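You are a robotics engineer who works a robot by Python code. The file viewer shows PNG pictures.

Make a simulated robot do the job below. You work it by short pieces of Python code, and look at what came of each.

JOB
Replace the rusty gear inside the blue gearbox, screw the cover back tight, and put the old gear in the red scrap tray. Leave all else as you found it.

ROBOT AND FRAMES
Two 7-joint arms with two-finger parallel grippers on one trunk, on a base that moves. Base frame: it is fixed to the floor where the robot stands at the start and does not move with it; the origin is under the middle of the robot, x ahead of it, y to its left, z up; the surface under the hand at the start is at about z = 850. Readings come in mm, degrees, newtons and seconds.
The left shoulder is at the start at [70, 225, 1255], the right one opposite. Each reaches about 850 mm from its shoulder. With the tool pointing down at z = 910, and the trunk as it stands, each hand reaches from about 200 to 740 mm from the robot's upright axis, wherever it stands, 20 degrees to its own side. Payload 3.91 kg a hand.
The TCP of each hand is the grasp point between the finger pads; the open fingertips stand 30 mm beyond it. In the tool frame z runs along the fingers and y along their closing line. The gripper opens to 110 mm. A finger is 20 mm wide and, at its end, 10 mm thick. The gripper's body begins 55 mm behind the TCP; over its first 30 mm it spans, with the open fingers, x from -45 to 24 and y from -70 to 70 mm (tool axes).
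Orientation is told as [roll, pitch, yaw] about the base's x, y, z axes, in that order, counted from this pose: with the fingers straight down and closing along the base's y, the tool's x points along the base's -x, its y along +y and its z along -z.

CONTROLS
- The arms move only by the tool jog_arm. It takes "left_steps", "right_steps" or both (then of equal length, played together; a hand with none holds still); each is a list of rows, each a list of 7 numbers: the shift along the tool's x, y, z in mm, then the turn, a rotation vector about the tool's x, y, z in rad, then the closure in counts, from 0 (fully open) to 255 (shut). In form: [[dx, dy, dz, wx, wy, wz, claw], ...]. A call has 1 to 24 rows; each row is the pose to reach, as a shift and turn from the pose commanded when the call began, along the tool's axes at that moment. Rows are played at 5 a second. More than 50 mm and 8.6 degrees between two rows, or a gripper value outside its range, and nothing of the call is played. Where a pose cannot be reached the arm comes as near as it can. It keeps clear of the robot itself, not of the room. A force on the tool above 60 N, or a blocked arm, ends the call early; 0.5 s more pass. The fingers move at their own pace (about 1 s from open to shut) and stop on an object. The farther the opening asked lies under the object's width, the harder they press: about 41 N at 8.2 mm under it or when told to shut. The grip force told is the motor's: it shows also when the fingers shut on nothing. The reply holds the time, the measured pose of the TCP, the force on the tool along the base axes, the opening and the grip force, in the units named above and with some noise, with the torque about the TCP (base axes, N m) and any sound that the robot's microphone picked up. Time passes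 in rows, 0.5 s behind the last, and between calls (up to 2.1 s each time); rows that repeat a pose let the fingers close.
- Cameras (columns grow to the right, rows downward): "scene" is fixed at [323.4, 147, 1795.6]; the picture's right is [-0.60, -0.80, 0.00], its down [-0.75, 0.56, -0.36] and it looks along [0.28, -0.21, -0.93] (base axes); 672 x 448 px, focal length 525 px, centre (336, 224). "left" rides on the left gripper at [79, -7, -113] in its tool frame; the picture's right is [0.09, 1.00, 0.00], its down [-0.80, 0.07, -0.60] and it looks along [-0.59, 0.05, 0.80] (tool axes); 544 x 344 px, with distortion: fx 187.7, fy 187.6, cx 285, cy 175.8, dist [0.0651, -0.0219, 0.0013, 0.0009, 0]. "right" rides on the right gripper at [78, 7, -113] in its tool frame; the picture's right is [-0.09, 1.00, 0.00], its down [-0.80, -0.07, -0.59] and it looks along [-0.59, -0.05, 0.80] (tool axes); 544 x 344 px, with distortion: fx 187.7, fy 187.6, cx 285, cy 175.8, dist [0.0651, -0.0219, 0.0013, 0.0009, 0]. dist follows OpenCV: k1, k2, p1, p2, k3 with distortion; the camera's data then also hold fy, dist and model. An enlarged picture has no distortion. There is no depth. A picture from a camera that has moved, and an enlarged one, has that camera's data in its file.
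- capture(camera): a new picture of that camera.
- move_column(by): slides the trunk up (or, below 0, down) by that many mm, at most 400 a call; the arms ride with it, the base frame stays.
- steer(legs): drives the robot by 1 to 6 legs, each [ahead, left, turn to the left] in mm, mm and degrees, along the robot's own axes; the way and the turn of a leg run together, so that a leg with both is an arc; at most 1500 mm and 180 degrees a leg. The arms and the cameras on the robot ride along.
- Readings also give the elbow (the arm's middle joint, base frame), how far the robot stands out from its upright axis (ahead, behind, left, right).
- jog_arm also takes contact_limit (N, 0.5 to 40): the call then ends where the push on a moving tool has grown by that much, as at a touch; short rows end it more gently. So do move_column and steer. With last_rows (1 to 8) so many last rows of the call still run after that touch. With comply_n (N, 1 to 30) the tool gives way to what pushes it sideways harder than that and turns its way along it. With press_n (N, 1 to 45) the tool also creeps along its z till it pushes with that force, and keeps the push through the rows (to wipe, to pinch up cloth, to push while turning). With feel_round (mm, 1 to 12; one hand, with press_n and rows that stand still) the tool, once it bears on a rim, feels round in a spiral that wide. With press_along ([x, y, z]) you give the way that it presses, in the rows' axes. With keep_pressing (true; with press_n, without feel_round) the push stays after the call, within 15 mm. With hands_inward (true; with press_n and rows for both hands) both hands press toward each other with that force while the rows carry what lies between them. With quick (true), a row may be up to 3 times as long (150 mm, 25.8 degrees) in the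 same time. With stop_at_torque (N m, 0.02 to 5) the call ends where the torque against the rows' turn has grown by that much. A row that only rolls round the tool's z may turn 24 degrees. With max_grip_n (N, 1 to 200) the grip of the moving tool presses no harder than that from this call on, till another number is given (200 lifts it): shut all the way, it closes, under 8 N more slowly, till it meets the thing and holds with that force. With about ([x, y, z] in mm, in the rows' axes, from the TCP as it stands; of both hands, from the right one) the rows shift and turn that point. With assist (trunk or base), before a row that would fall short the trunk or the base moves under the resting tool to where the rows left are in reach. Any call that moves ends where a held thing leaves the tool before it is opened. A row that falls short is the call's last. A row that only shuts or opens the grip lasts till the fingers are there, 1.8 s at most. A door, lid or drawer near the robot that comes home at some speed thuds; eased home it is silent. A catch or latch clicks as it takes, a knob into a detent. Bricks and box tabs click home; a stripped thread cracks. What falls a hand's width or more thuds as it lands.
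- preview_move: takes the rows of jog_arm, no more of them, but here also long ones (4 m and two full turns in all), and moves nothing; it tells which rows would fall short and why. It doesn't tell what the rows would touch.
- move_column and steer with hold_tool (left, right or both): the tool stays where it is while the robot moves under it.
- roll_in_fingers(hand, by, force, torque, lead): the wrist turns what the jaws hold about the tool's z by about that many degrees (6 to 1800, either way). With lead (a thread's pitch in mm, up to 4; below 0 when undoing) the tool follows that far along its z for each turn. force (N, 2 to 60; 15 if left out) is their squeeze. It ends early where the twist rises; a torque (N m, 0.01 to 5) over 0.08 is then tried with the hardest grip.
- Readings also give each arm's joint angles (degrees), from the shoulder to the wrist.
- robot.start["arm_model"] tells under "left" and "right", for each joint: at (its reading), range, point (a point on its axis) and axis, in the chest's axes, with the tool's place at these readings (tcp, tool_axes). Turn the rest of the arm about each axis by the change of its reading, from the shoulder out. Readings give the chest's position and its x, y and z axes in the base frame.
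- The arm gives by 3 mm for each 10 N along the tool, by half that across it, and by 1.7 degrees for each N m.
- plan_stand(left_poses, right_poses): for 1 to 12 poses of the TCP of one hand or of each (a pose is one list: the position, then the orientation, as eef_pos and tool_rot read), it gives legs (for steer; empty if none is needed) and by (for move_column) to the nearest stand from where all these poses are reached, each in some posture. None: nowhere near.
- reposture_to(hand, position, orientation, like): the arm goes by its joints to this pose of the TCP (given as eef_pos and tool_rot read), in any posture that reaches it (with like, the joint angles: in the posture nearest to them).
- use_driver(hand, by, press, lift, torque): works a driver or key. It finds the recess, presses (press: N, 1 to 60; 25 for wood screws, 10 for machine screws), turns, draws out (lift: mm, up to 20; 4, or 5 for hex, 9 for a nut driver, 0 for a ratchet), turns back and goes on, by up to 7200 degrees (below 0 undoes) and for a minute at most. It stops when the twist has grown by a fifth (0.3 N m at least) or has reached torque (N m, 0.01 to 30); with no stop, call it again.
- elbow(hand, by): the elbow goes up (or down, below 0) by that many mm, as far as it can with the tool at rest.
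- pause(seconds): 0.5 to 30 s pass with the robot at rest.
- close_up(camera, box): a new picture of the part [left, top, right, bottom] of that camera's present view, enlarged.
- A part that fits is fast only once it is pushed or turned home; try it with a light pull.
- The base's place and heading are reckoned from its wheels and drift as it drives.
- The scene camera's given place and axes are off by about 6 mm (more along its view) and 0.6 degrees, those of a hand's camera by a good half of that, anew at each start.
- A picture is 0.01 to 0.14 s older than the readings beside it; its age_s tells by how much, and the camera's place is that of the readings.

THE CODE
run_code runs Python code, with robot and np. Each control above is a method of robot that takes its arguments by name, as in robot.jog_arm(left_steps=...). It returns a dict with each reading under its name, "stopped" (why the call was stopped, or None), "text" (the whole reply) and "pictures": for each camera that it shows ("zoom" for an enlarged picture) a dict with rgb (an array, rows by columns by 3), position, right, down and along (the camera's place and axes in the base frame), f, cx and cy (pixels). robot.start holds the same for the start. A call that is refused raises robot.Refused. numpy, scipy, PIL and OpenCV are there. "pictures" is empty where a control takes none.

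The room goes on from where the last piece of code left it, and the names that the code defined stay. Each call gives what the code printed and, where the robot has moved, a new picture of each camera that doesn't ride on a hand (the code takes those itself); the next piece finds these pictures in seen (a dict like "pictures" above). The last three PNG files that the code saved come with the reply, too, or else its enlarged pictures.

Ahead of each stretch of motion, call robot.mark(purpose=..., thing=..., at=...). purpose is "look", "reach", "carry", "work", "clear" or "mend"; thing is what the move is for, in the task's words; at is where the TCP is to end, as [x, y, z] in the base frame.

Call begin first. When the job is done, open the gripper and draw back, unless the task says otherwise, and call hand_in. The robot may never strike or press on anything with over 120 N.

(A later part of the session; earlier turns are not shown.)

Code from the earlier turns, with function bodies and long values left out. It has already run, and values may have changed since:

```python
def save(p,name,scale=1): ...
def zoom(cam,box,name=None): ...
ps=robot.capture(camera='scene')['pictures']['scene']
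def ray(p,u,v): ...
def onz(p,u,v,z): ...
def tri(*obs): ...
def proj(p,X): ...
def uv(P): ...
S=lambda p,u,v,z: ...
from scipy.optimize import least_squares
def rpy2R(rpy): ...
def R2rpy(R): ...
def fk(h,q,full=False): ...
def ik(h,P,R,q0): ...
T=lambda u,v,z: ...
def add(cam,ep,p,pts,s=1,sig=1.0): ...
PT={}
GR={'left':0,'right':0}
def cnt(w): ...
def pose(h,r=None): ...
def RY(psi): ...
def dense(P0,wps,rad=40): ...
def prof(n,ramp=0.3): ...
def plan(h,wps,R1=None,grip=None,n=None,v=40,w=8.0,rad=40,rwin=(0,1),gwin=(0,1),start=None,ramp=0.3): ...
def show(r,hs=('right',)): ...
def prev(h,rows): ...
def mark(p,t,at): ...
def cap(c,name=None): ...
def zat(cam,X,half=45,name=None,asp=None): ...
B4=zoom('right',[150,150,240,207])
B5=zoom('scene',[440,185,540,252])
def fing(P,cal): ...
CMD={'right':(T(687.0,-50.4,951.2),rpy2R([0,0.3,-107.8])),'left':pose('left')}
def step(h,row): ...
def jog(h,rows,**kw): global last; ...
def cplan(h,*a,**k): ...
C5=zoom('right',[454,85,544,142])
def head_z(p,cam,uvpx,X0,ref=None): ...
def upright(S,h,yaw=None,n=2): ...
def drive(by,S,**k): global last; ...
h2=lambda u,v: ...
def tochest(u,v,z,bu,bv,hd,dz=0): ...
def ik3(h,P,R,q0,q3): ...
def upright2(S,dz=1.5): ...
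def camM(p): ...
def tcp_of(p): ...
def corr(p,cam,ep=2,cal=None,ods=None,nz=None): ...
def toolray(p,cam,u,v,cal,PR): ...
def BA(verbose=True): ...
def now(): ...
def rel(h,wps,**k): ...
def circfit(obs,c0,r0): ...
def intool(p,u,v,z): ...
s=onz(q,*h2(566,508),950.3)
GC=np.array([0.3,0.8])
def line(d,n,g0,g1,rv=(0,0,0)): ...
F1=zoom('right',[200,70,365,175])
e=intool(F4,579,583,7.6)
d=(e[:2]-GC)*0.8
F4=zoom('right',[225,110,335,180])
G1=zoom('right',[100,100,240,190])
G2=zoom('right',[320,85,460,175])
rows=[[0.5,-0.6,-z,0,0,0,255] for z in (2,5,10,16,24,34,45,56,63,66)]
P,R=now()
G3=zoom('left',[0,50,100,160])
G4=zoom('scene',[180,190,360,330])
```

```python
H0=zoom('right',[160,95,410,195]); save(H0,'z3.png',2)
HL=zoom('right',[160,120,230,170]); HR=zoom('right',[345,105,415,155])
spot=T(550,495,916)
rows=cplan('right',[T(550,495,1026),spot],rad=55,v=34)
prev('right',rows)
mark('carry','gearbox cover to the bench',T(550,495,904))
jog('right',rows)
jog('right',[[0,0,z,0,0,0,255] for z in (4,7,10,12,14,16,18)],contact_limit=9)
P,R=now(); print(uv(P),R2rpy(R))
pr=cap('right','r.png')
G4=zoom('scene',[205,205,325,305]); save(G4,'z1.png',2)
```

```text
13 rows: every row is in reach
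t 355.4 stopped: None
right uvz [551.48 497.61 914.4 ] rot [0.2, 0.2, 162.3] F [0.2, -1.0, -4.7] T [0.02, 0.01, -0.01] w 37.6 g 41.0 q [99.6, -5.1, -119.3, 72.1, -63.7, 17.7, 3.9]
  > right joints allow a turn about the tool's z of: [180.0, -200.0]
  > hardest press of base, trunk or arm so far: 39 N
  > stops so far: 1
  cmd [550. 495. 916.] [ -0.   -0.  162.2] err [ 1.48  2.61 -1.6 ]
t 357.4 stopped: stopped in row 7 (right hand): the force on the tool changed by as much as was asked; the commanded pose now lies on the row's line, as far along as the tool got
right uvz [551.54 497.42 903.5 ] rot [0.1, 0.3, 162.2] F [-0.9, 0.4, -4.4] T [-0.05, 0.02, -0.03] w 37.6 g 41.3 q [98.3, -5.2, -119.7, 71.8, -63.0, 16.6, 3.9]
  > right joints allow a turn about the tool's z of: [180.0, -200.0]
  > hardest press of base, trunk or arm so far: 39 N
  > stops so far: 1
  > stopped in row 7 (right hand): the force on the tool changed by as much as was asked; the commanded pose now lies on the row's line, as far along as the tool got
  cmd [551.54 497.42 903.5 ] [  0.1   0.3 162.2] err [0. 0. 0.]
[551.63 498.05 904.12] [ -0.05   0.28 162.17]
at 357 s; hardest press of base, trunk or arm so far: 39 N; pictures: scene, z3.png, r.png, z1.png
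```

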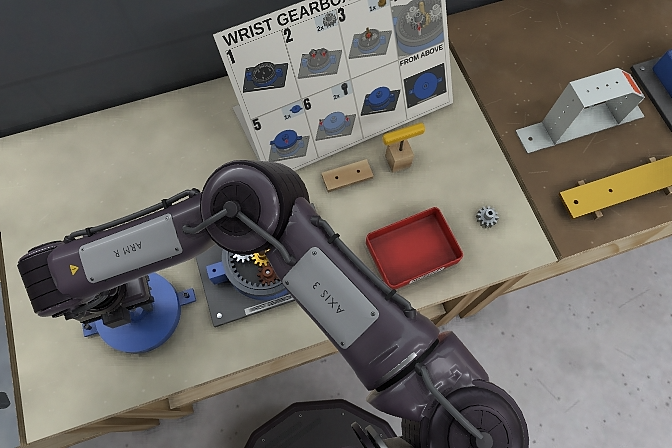

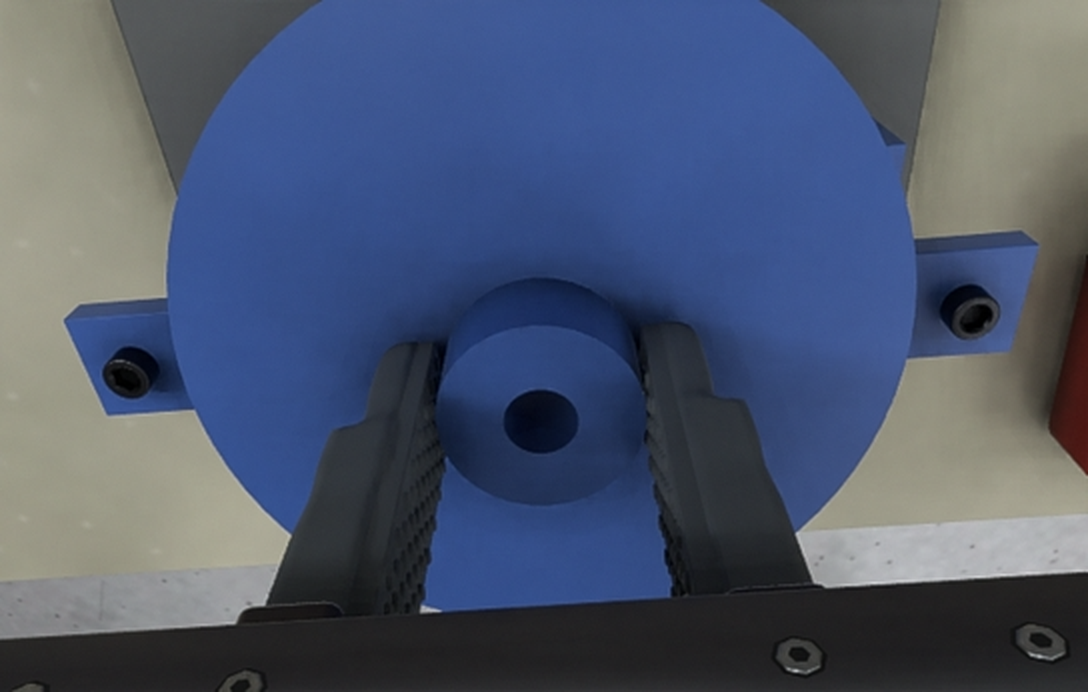

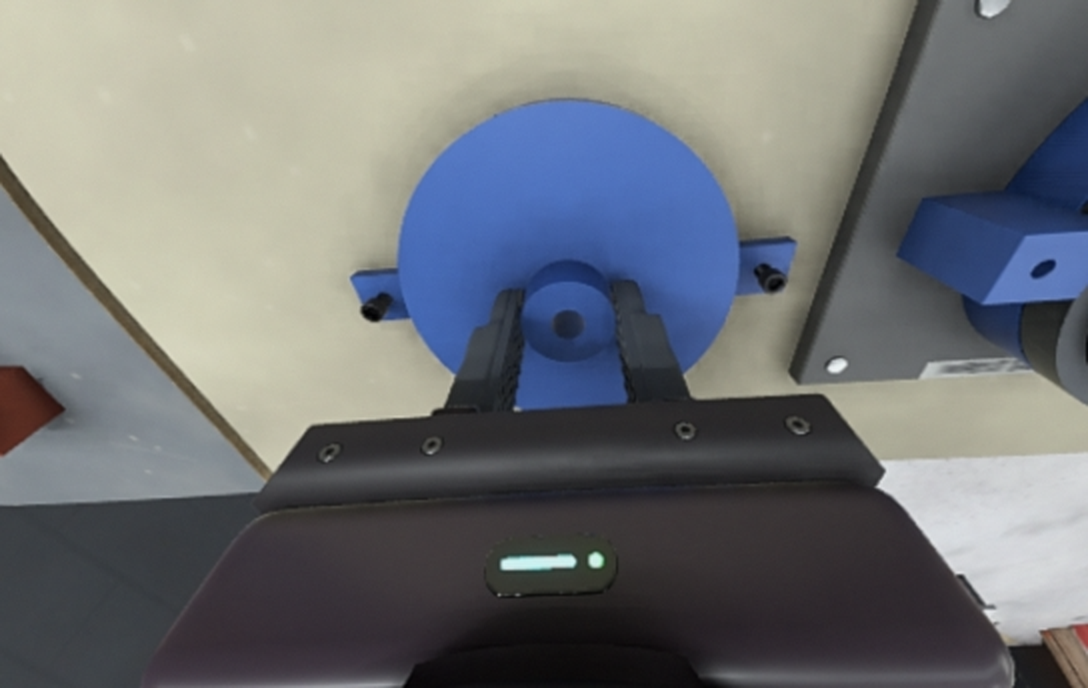

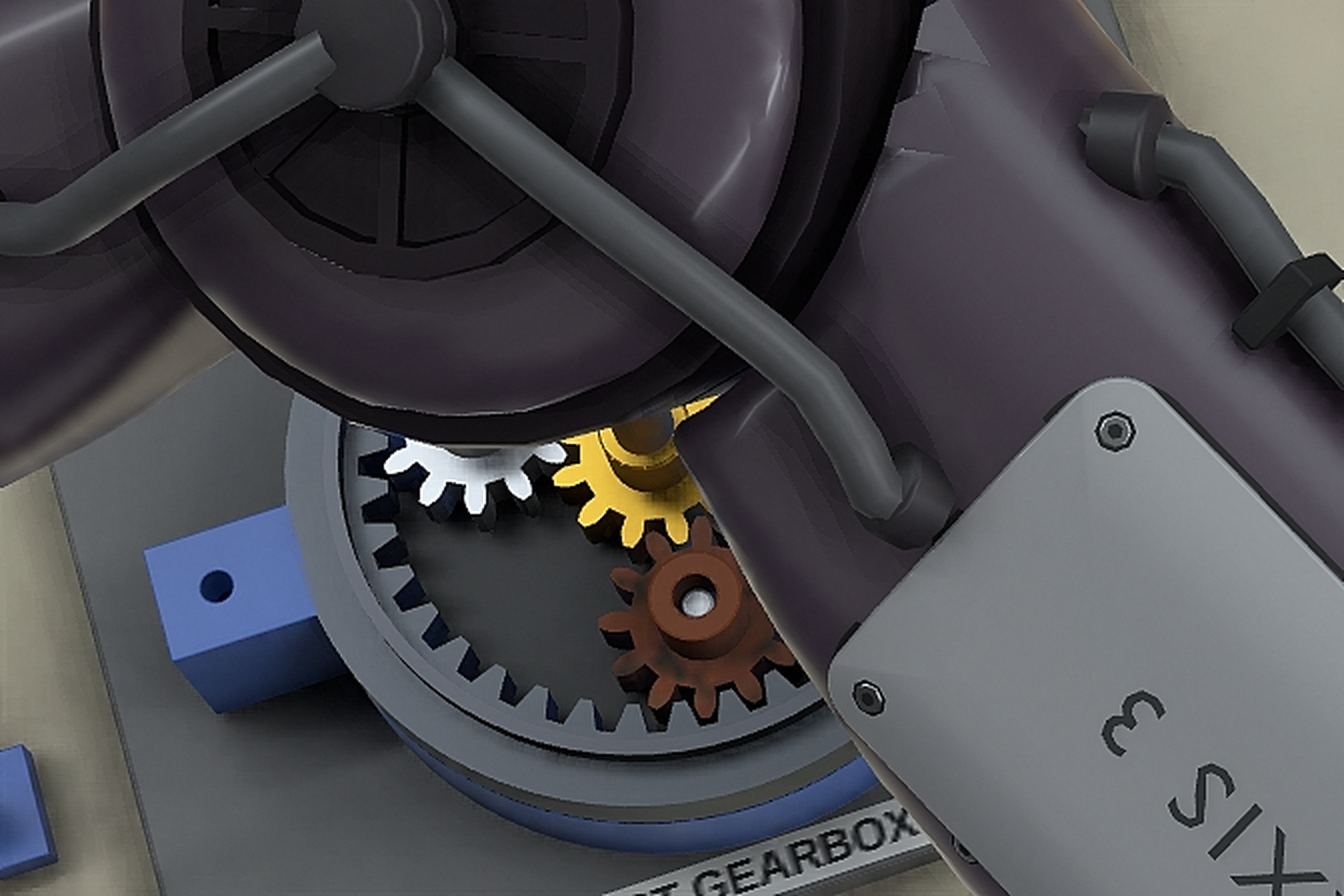

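```python
I1=zoom('right',[160,95,410,195]); save(I1,'z3.png',2)
qs=corr(G4,'scene')
for z in (912,916,920): print(uv(onz(qs,*h2(693,595),z)))
CMD['right']=now(); P0=CMD['right'][0]
mark('clear','gearbox cover',P0+[0,0,40])
jog('right',[[0,0,1.2,0,0,0,255],[0,0,1.2,0,0,0,cnt(56)]])
COVERDOWN=now(); print(uv(COVERDOWN[0]),R2rpy(COVERDOWN[1]))
I2=zoom('right',[160,95,410,195]); save(I2,'z2.png',2)
```

```text
[531.87 257.33 912.  ]
[530.65 257.2  916.  ]
[529.43 257.07 920.  ]
t 358.3 stopped: None
right uvz [550.14 496.55 902.2 ] rot [0.2, 0.2, 162.3] F [-0.4, -0.2, 0.6] T [0.02, 0.0, -0.03] w 56.5 g 0.1 q [98.0, -5.4, -119.9, 71.6, -62.9, 16.6, 3.8]
  > right joints allow a turn about the tool's z of: [180.0, -200.0]
  > hardest press of base, trunk or arm so far: 39 N
  > stops so far: 1
  cmd [551.63 498.05 902.92] [ -0.05   0.28 162.17] err [-1.49 -1.5  -0.72]
[550.31 497.49 901.26] [  0.14   0.24 162.41]
at 358 s; hardest press of base, trunk or arm so far: 39 N; pictures: scene, z3.png, z2.png
```

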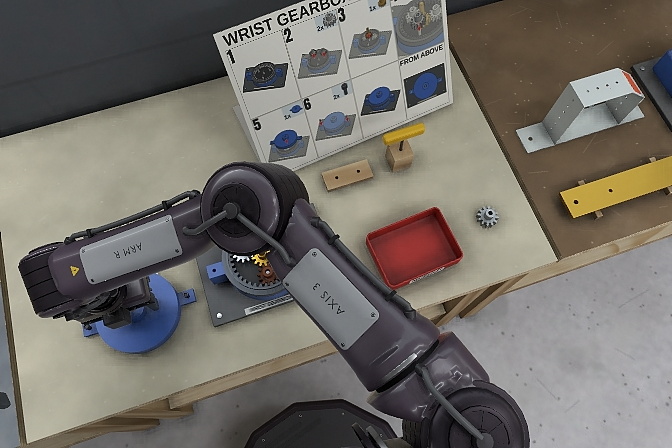

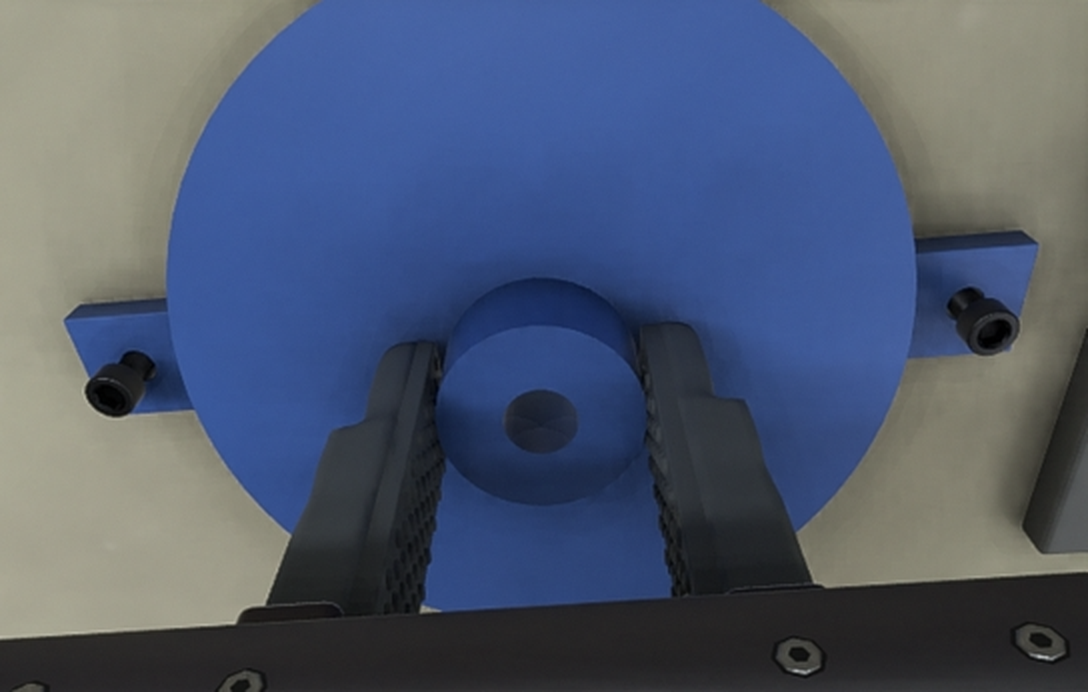

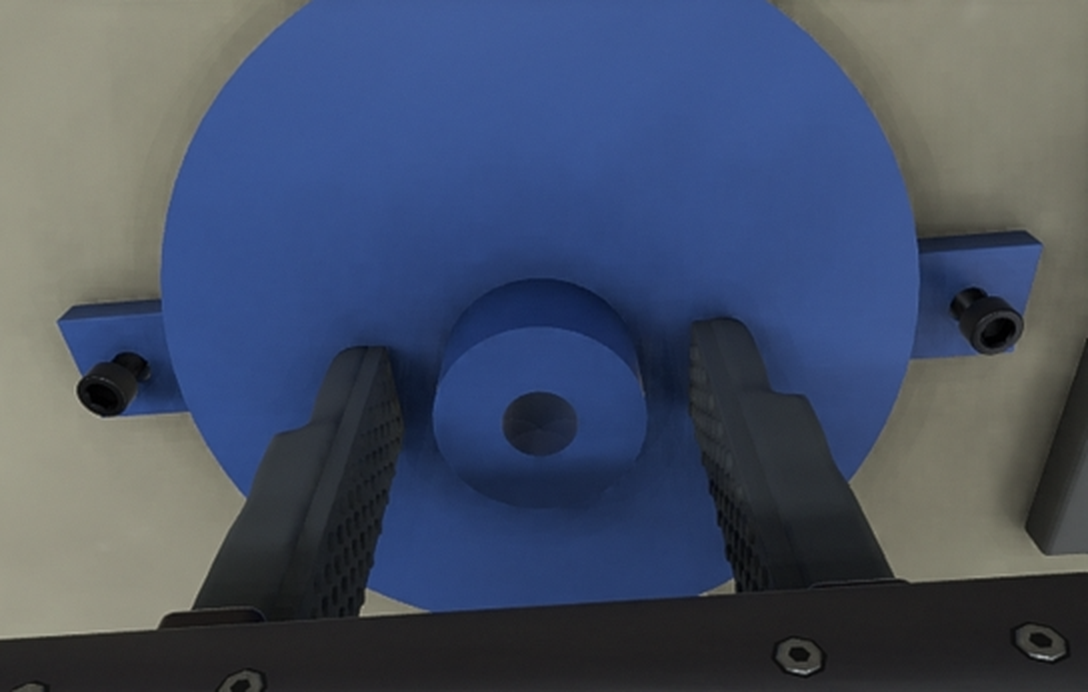

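```python
P0=CMD['right'][0]
tgt=T(530.5,256,972)
rows=cplan('right',[P0+[0,0,85],tgt+[0,0,14],tgt],RY(-180),cnt(34),rad=[45,14],gwin=(0.25,0.7))
prev('right',rows)
mark('reach','rusty gear',T(531,257,935))
jog('right',rows)
J1=zoom('right',[190,30,380,175]); save(J1,'z1.png',2)
J2=zoom('right',[235,95,330,160]); save(J2,'z2.png',2)
J3=zoom('scene',[215,215,315,295]); save(J3,'z3.png',2)
P,R=tcp_of(J1); print(uv(P),R2rpy(R))
```

```text
11 rows: every row is in reach
t 361.3 stopped: None
right uvz [531.26 254.07 969.8 ] rot [-0.1, -0.1, 162.5] F [-0.2, 0.1, -0.2] T [0.0, 0.0, 0.0] w 34.5 g 0.1 q [114.4, 41.9, -122.3, 118.3, -68.0, 8.5, -2.3]
  > right joints allow a turn about the tool's z of: [170.0, -170.0]
  > hardest press of base, trunk or arm so far: 39 N
  > stops so far: 1
  cmd [530.5 256.  972. ] [  0.    0.  162.2] err [ 0.76 -1.93 -2.2 ]
[529.44 255.22 971.53] [ -0.16  -0.08 162.45]
at 361 s; hardest press of base, trunk or arm so far: 39 N; pictures: scene, z1.png, z2.png, z3.png
```

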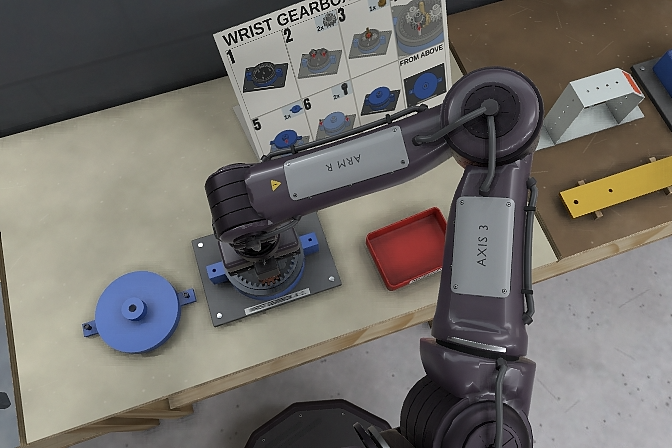

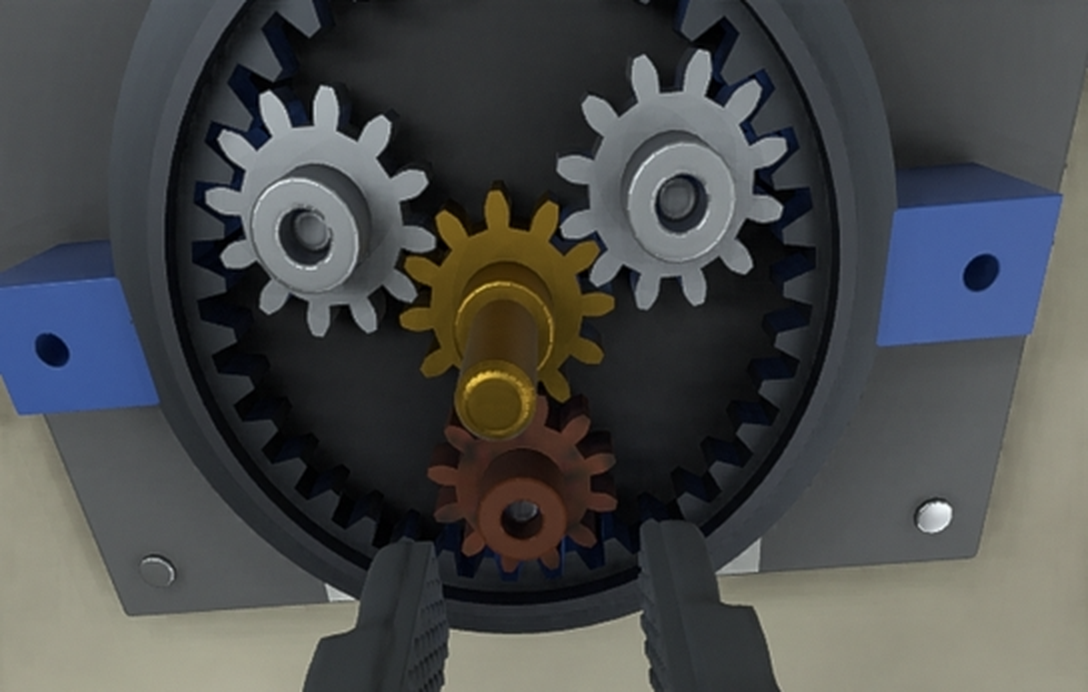

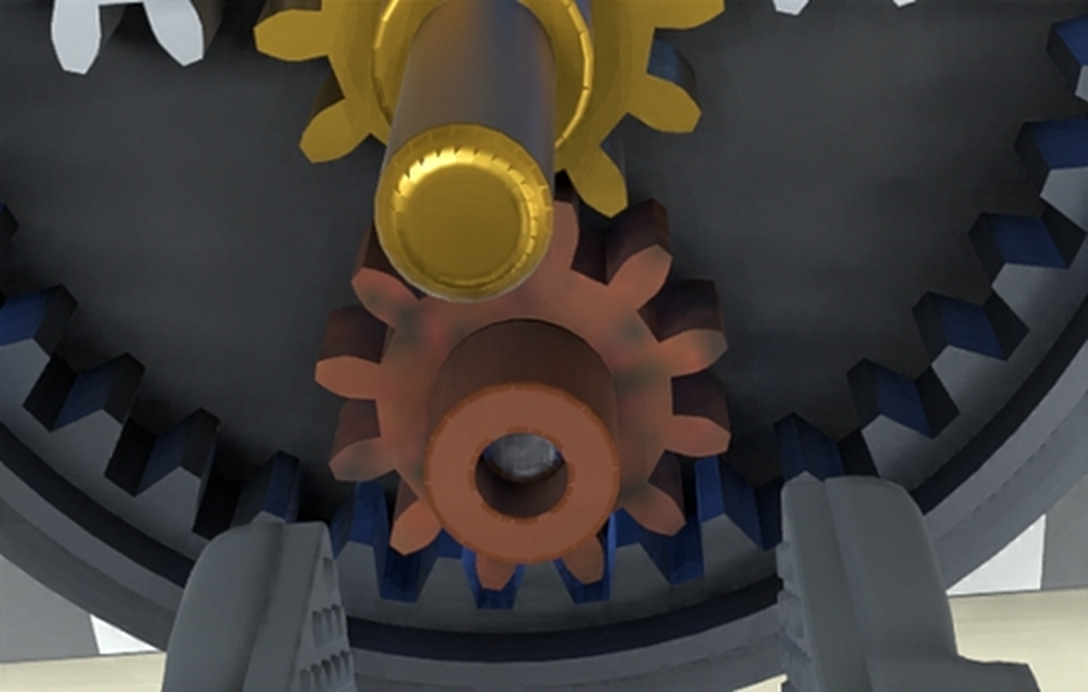

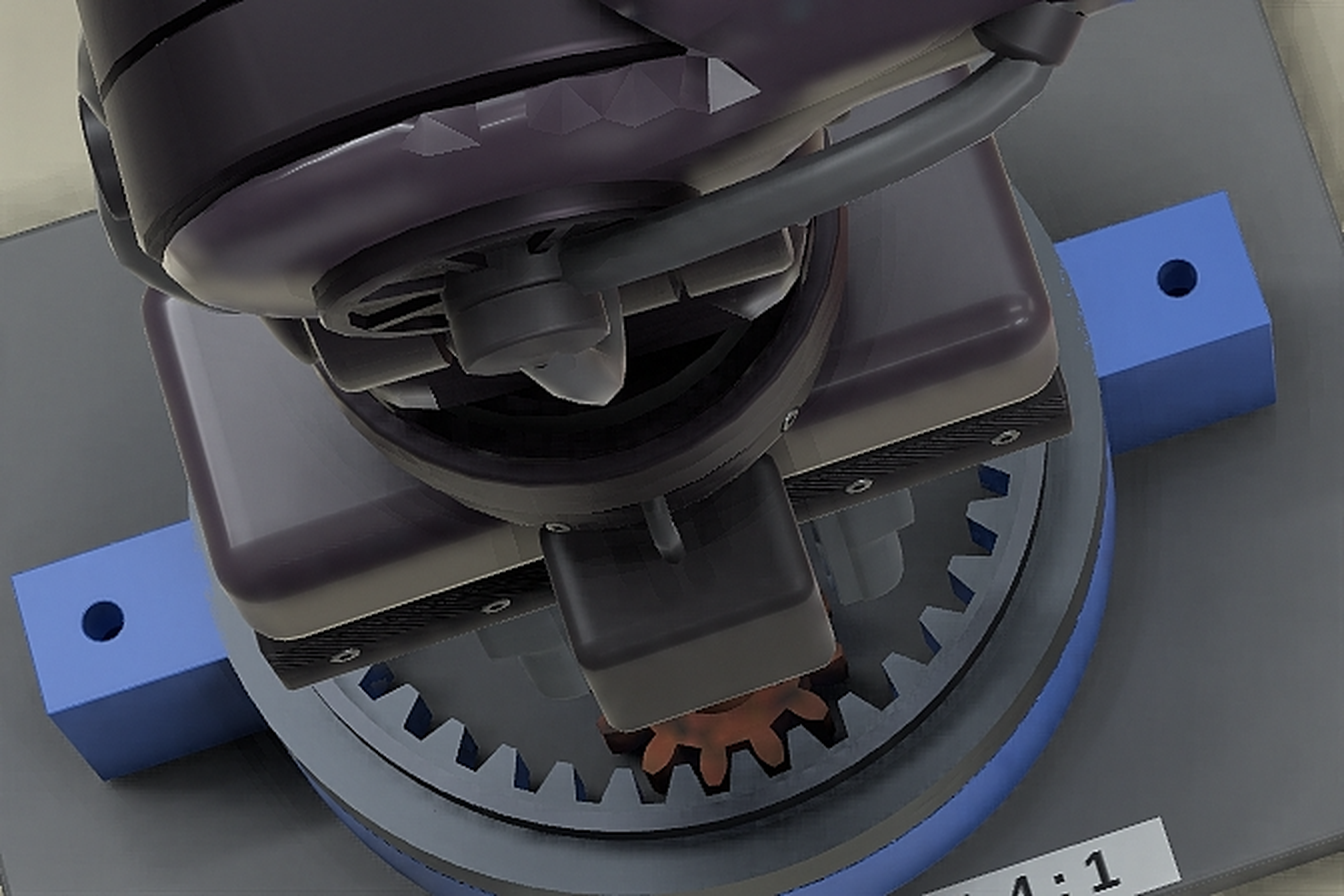

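```python
def gearfit(views,c0,z0,fixR=None,fixz=None):
    # views: (corrected picture, scale, tooth tips); angle is counted from the bench's u axis
    q,s_,pts=views[0]; X=np.array([uv(onz(q,(u+.5)/s_-.5,(v+.5)/s_-.5,z0)) for u,v in pts])
    A=np.c_[2*X[:,:2],np.ones(len(X))]; c=np.linalg.lstsq(A,(X[:,:2]**2).sum(1),rcond=None)[0][:2] if c0 is None else np.array(c0)
    ph=np.degrees(np.angle(np.exp(12j*np.arctan2(X[:,1]-c[1],X[:,0]-c[0])).mean()))/12
    def f(x):
        a=np.radians(x[4]+30*np.arange(12)); Tt=np.array([T(x[0]+x[3]*np.cos(k),x[1]+x[3]*np.sin(k),x[2]) for k in a]); r=[]
        for q,s_,pts in views:
            pp=(proj(q,Tt)+.5)*s_-.5
            for p in pts: d=pp-np.array(p); r+=list(d[np.linalg.norm(d,axis=1).argmin()]/2)
        if fixR: r.append((x[3]-fixR)*100)
        if fixz: r.append((x[2]-fixz)*100)
        return np.array(r)
    s=least_squares(f,[c[0],c[1],z0,20.8,ph]); return s.x,round(float(np.sqrt(np.mean(s.fun**2))),2)
rJ=[(355,277),(316,371),(332,469),(398,549),(491,588),(591,582),(675,530),(729,440),(723,339),(661,251),(563,203)]
rG=[(612,577),(599,624),(612,675),(651,706),(707,717),(758,703),(793,660),(651,535),(700,518)]
qJ=corr(J2,'right'); qG=corr(G4,'scene')
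print('rusty',gearfit([(qJ,2,rJ),(qG,2,rG)],None,902),gearfit([(qJ,2,rJ)],None,902,fixz=902))
print('hub',[uv(x) if i==0 else x for i,x in enumerate(tri((qJ,*h2(522,474)),(qG,*h2(693,595))))])
nB4=[(370,384),(360,331),(387,284),(448,263),(526,272),(595,308),(639,364),(647,418),(616,460),(558,479)]
nB5=[(493,213),(439,217),(398,248),(380,294),(390,345),(427,385),(479,408),(533,402),(574,372),(593,326),(582,277),(545,234)]
nC5=[(973,295),(947,238),(871,224),(764,253),(660,323),(586,411),(567,487),(595,537),(667,548),(757,524)]
NEW=gearfit([(corr(B4,'right',1),2,nB4),(corr(B5,'scene'),1.5,nB5),(corr(C5,'right',1),2,nC5)],None,859); print('new',NEW,uv(PT['gear']))
print(gearfit([(corr(B5,'scene'),1.5,nB5)],None,859,fixz=NEW[0][2]),gearfit([(corr(B4,'right',1),2,nB4)],None,859,fixz=NEW[0][2]))
q1=corr(J1,'right')
print('holes',uv(onz(q1,*h2(52,350),900.2)),uv(onz(q1,*h2(981,272),900.2)),'shaft',uv(onz(q1,*h2(495,403),950.3)),'NR',uv(onz(q1,*h2(934,516),860.2)),'NL',uv(onz(q1,*h2(156,571),860.2)))
print(uv(tri((q1,*h2(52,350)),(corr(J3,'scene'),*h2(102,620)))[0]),uv(tri((q1,*h2(981,272)),(corr(J3,'scene'),*h2(1177,277)))[0]))
```

```text
rusty (array([530.03, 258.33, 901.98,  19.95, -14.88]), 1.72) (array([530.04, 258.56, 902.  ,  20.01, -14.93]), 0.7)
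hub [array([530.32, 257.74, 917.2 ]), [0.59, 0.59]]
new (array([ 518.01, -170.13,  859.88,   20.3 ,    1.08]), 1.4) [ 517.95 -170.97  874.13]
(array([ 517.84, -170.55,  859.88,   20.17,    1.63]), 0.33) (array([ 517.79, -169.55,  859.88,   20.27,    1.48]), 0.4)
holes [565.02 347.18 900.2 ] [565.19 170.35 900.2 ] shaft [564.92 258.32 950.3 ] NR [495.53 153.8  860.2 ] NL [495.44 364.06 860.2 ]
[565.92 344.95 904.09] [566.09 169.95 901.79]
at 361 s; hardest press of base, trunk or arm so far: 39 N; pictures: none, as the robot has not moved
```

```python
P,R=tcp_of(J2); e=intool(J2,522,474,P[2]-916.5); print(e, R.T@(T(530.04,258.56,902)-P))
e=R.T@(T(530.04,258.45,909)-P); d=e[:2]-GC; print(d)
jog('right',line([d[0],d[1],P[2]-934.8],5,GR['right'],cnt(27)))
K1=zoom('right',[235,115,330,180]); save(K1,'z1.png',2)
K2=zoom('right',[150,60,420,200]); save(K2,'z2.png',2)
P,R=tcp_of(K1); print(uv(P),R2rpy(R))
```

```text
[ 0.65 -3.   55.03] [ 0.71 -3.14 69.53]
[ 0.4  -3.85]
t 362.7 stopped: None
right uvz [530.33 258.28 935.  ] rot [0.3, 0.0, 162.6] F [0.5, 0.4, -0.4] T [-0.04, 0.0, -0.03] w 27.5 g 0.1 q [109.3, 40.0, -123.9, 115.9, -64.9, 4.0, -2.7]
  > right joints allow a turn about the tool's z of: [180.0, -170.0]
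  > hardest press of base, trunk or arm so far: 39 N
  > stops so far: 1
  cmd [530.9  259.85 935.27] [  0.    0.  162.2] err [-0.56 -1.57 -0.27]
[531.19 257.64 935.37] [  0.27   0.14 162.35]
at 363 s; hardest press of base, trunk or arm so far: 39 N; pictures: scene, z1.png, z2.png
```

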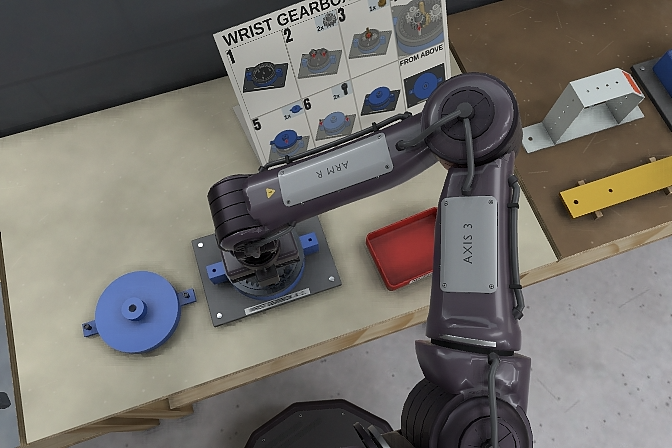

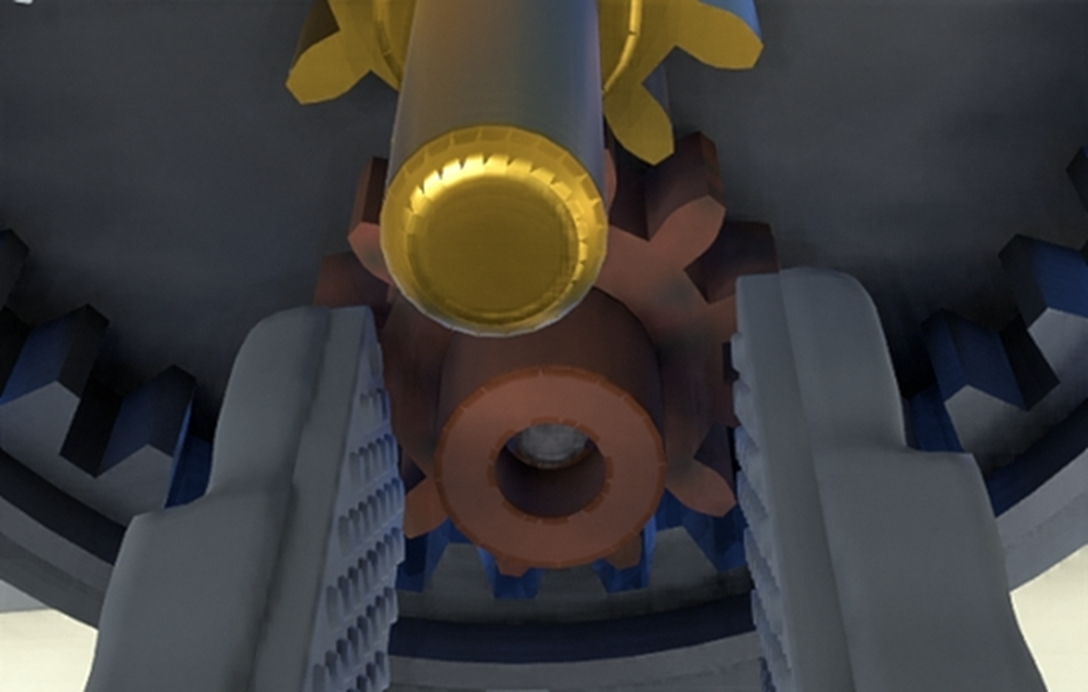

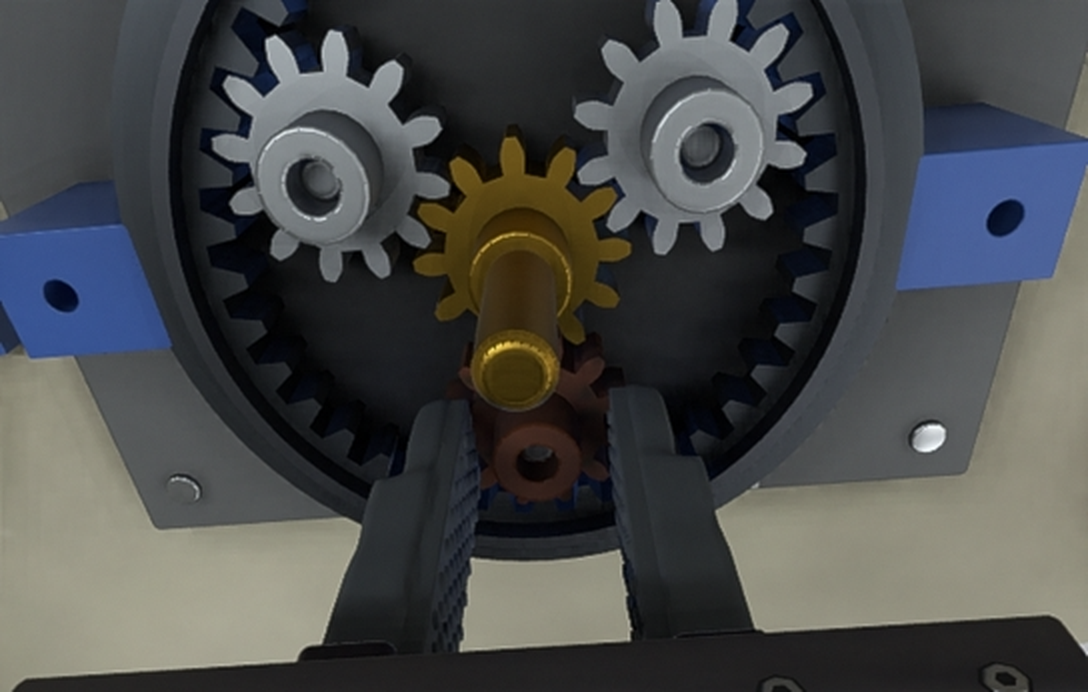

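```python
e=intool(K1,551,469,P[2]-916.5); print(e, 2*np.linalg.norm(intool(K1,437,472,P[2]-916.5)-e))
d=np.clip((e[:2]-GC),-1.2,1.2)*np.array([0.5,0.8]); print(d)
jog('right',[[d[0],d[1],0,0,0,0,cnt(23)],[d[0],d[1],0,0,0,0,255]])
K1=zoom('right',[235,115,330,180]); save(K1,'z1.png',2)
K2=zoom('right',[150,60,420,200]); save(K2,'z2.png',2)
SEAT=tcp_of(K1); SEATCMD=CMD['right']; print(uv(SEAT[0]),R2rpy(SEAT[1]))
# tray
qs=corr(ps,'scene'); t=cap('scene'); 
print('tray',[uv(onz(corr(t,'scene'),*p,875)) for p in [(365,236),(438,207),(463,256),(389,291)]])
```

```text
[ 0.62 -0.08 18.87] 17.39468972702853
[ 0.16 -0.7 ]
t 364.1 stopped: None
right uvz [530.9  257.83 934.2 ] rot [0.4, 0.0, 162.4] F [0.5, -0.2, 0.6] T [-0.02, -0.02, 0.01] w 16.6 g 41.0 q [109.2, 39.7, -123.8, 115.7, -65.0, 4.2, -2.6]
  > right joints allow a turn about the tool's z of: [180.0, -170.0]
  > hardest press of base, trunk or arm so far: 39 N
  > stops so far: 1
  cmd [531.06 260.55 935.27] [  0.    0.  162.2] err [-0.16 -2.72 -1.07]
[530.38 258.42 934.96] [  0.4   -0.   162.32]
tray [array([550.18,  68.8 , 875.  ]), array([560.56, -81.67, 875.  ]), array([456.49, -87.41, 875.  ]), array([438.98,  63.72, 875.  ])]
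at 364 s; hardest press of base, trunk or arm so far: 39 N; pictures: scene, z1.png, z2.png
```

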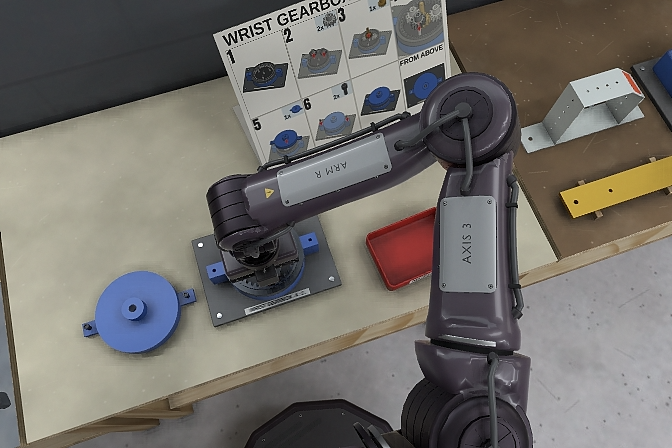

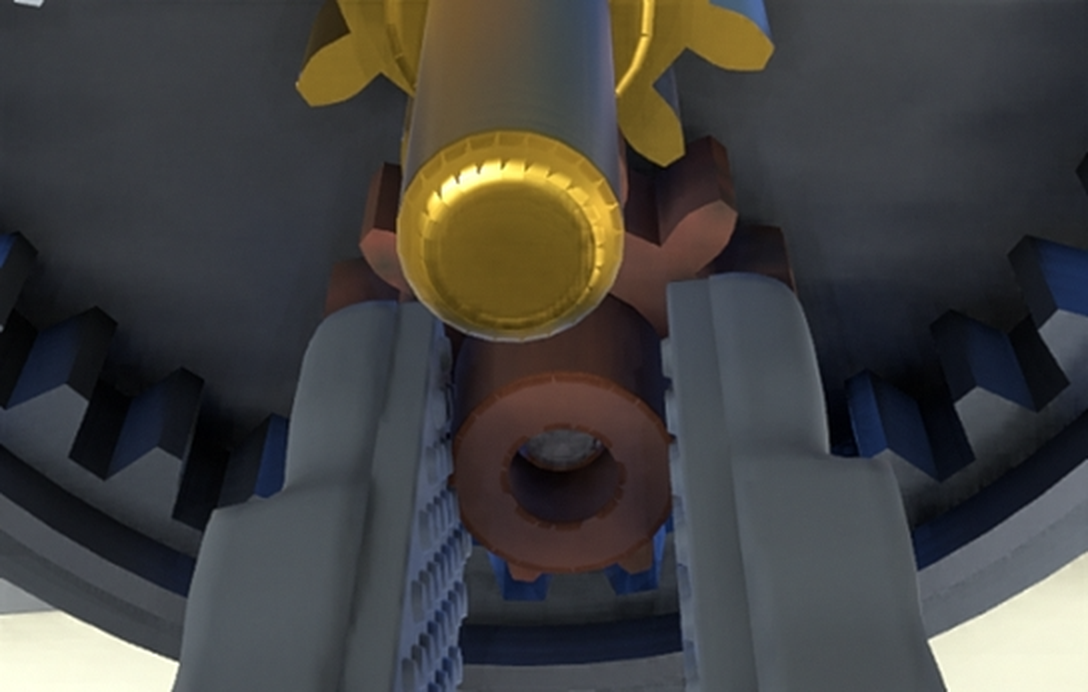

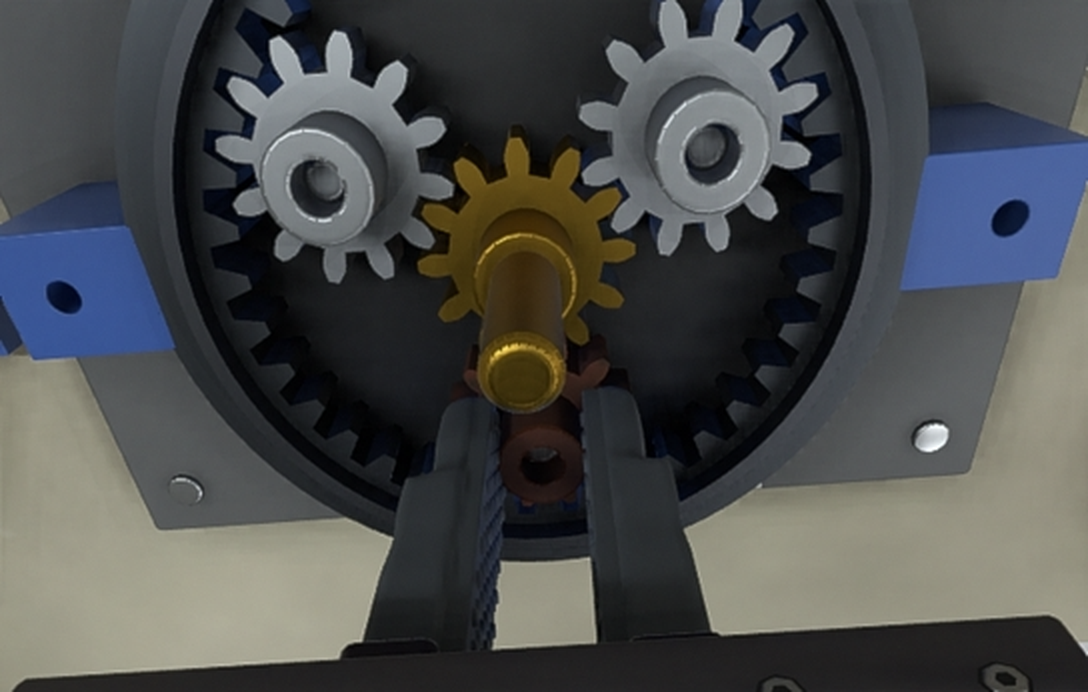

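```python
mark('carry','rusty gear (off its pin)',CMD['right'][0]+[0,0,32])
jog('right',[[0,0,-z,0,0,0,255] for z in (2,6,11,17,23,29,32)],contact_limit=10)
L1=zoom('right',[235,115,330,180]); save(L1,'z1.png',2)
L2=zoom('right',[150,60,420,200]); save(L2,'z2.png',2)
UP=tcp_of(L1); print(uv(UP[0]),R2rpy(UP[1]))
```

```text
t 366.1 stopped: None
right uvz [530.86 257.61 968.6 ] rot [0.4, 0.1, 162.4] F [1.1, -0.4, -1.0] T [-0.02, 0.01, 0.0] w 16.6 g 41.3 q [114.0, 40.7, -122.5, 117.6, -67.7, 8.5, -1.7]
  > right joints allow a turn about the tool's z of: [170.0, -170.0]
  > hardest press of base, trunk or arm so far: 39 N
  > stops so far: 1
  cmd [531.06 260.55 967.27] [  0.    0.  162.2] err [-0.2  -2.94  1.33]
[531.14 256.63 967.92] [  0.27  -0.03 162.41]
at 366 s; hardest press of base, trunk or arm so far: 39 N; pictures: scene, z1.png, z2.png
```

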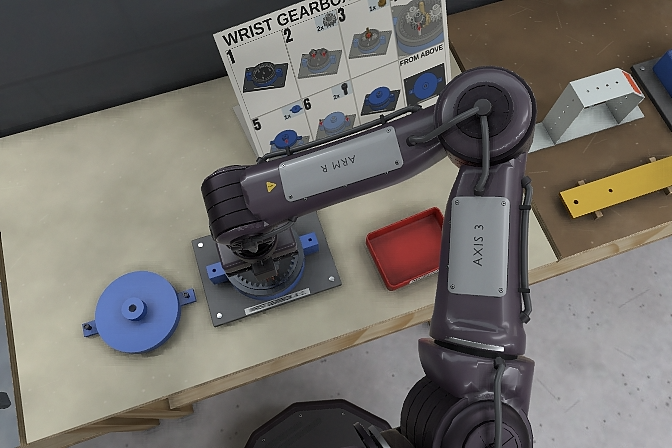

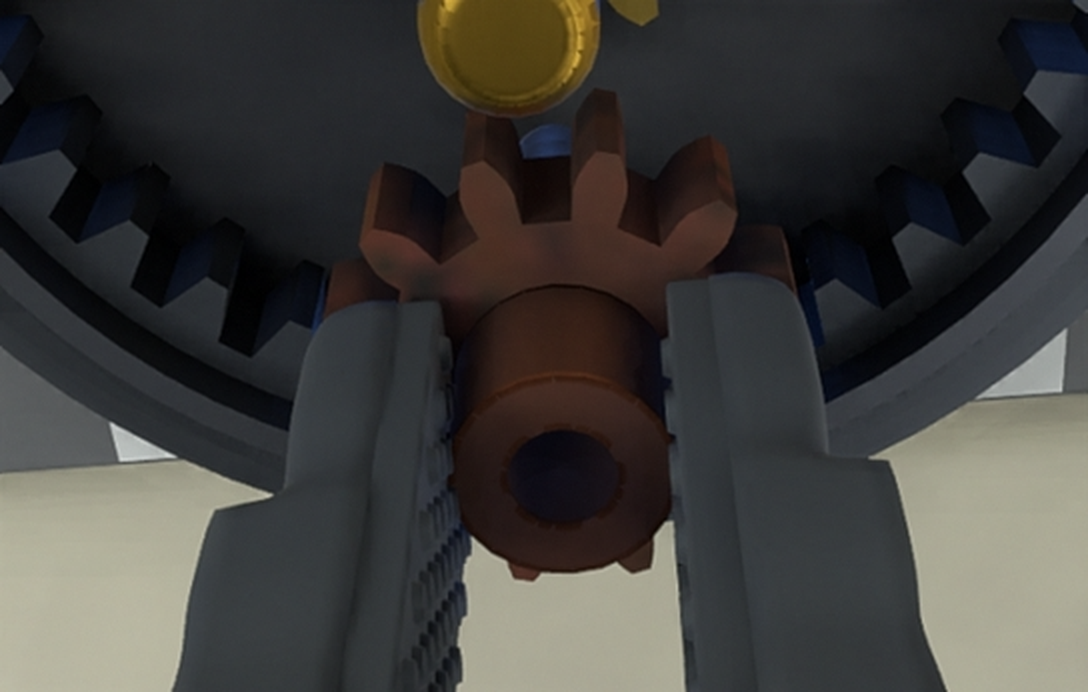

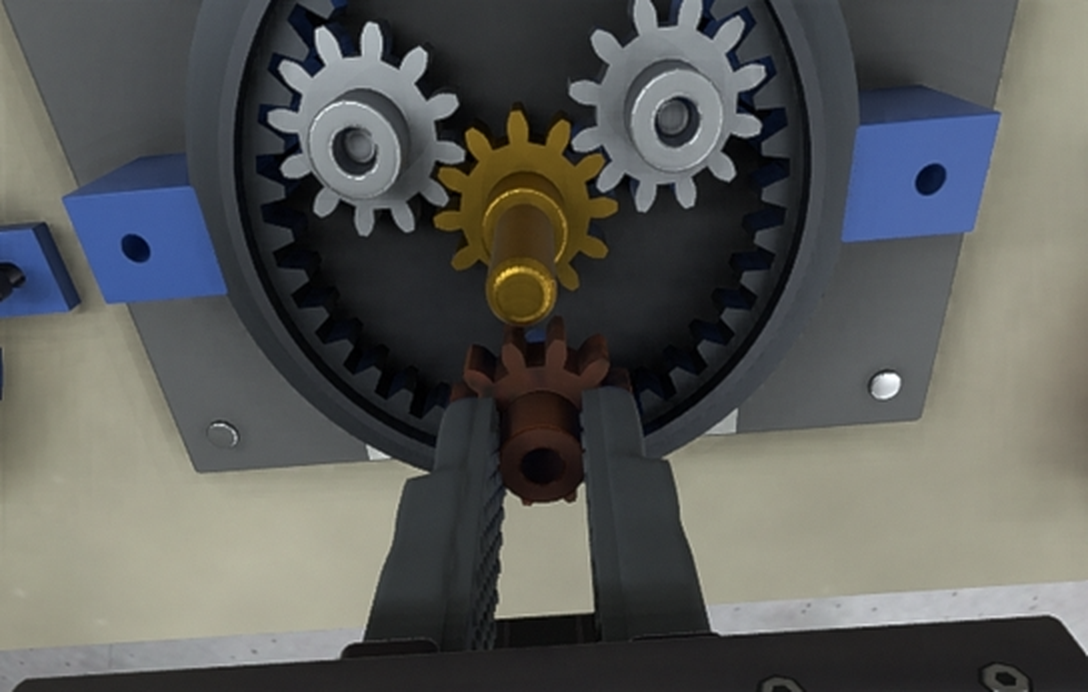

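```python
P0=CMD['right'][0]
tgt=T(502,-12,905)
rows=cplan('right',[P0+T(-3,-15,14),T(502,-12,975),tgt],RY(-186),rad=[14,50])
prev('right',rows)
mark('carry','rusty gear to the red scrap tray',T(502,-12,896))
jog('right',rows)
jog('right',[[0,0,z,0,0,0,255] for z in (4,7,9.5,12,14,16)],contact_limit=4)
P,R=now(); print(uv(P),R2rpy(R))
pr=cap('right','r.png')
M1=zat('right',T(518,-170,865),35,'z1.png')
M2=zoom('scene',[205,205,325,305]); save(M2,'z2.png',2)
```

```text
11 rows: right hand would fall short: row 7, 8, 9, 10 (row 7: joint 3, 5 at its end (1 is at the shoulder); short by 14.0 mm and 0.0 degrees; another posture of the arm reaches the last pose; with assist the robot looks for a place from which the rows are in reach)
t 368.9 stopped: None
right uvz [509.32  54.19 976.1 ] rot [0.2, 0.0, 158.5] F [0.4, 1.0, -1.4] T [-0.02, 0.04, -0.01] w 16.6 g 40.8 q [140.5, 85.3, -144.6, 126.5, -84.5, 0.1, -31.8]
  > right hand out of reach, approached as far as the arm can: row 7 (row 7: joint 3, 5 at its end (1 is at the shoulder); short by 14.0 mm and 0.0 degrees)
  > right joints allow a turn about the tool's z of: [200.0, -140.0]
  > hardest press of base, trunk or arm so far: 39 N
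  > stops so far: 1
  cmd [502. -12. 905.] [  0.   -0.  156.2] err [ 7.32 66.19 71.1 ]
t 370.4 stopped: None
right uvz [510.94  55.34 960.7 ] rot [0.2, 0.0, 158.4] F [0.4, -0.4, -1.3] T [-0.04, -0.01, 0.01] w 16.6 g 41.0 q [135.0, 84.8, -142.1, 125.5, -82.0, -1.4, -32.3]
  > right joints allow a turn about the tool's z of: [200.0, -140.0]
  > hardest press of base, trunk or arm so far: 39 N
  > stops so far: 1
  cmd [502. -12. 889.] [  0.   -0.  156.2] err [ 8.94 67.34 71.7 ]
[510.8   55.78 961.66] [  0.09   0.1  158.37]
at 370 s; hardest press of base, trunk or arm so far: 39 N; pictures: scene, r.png, z1.png, z2.png
```

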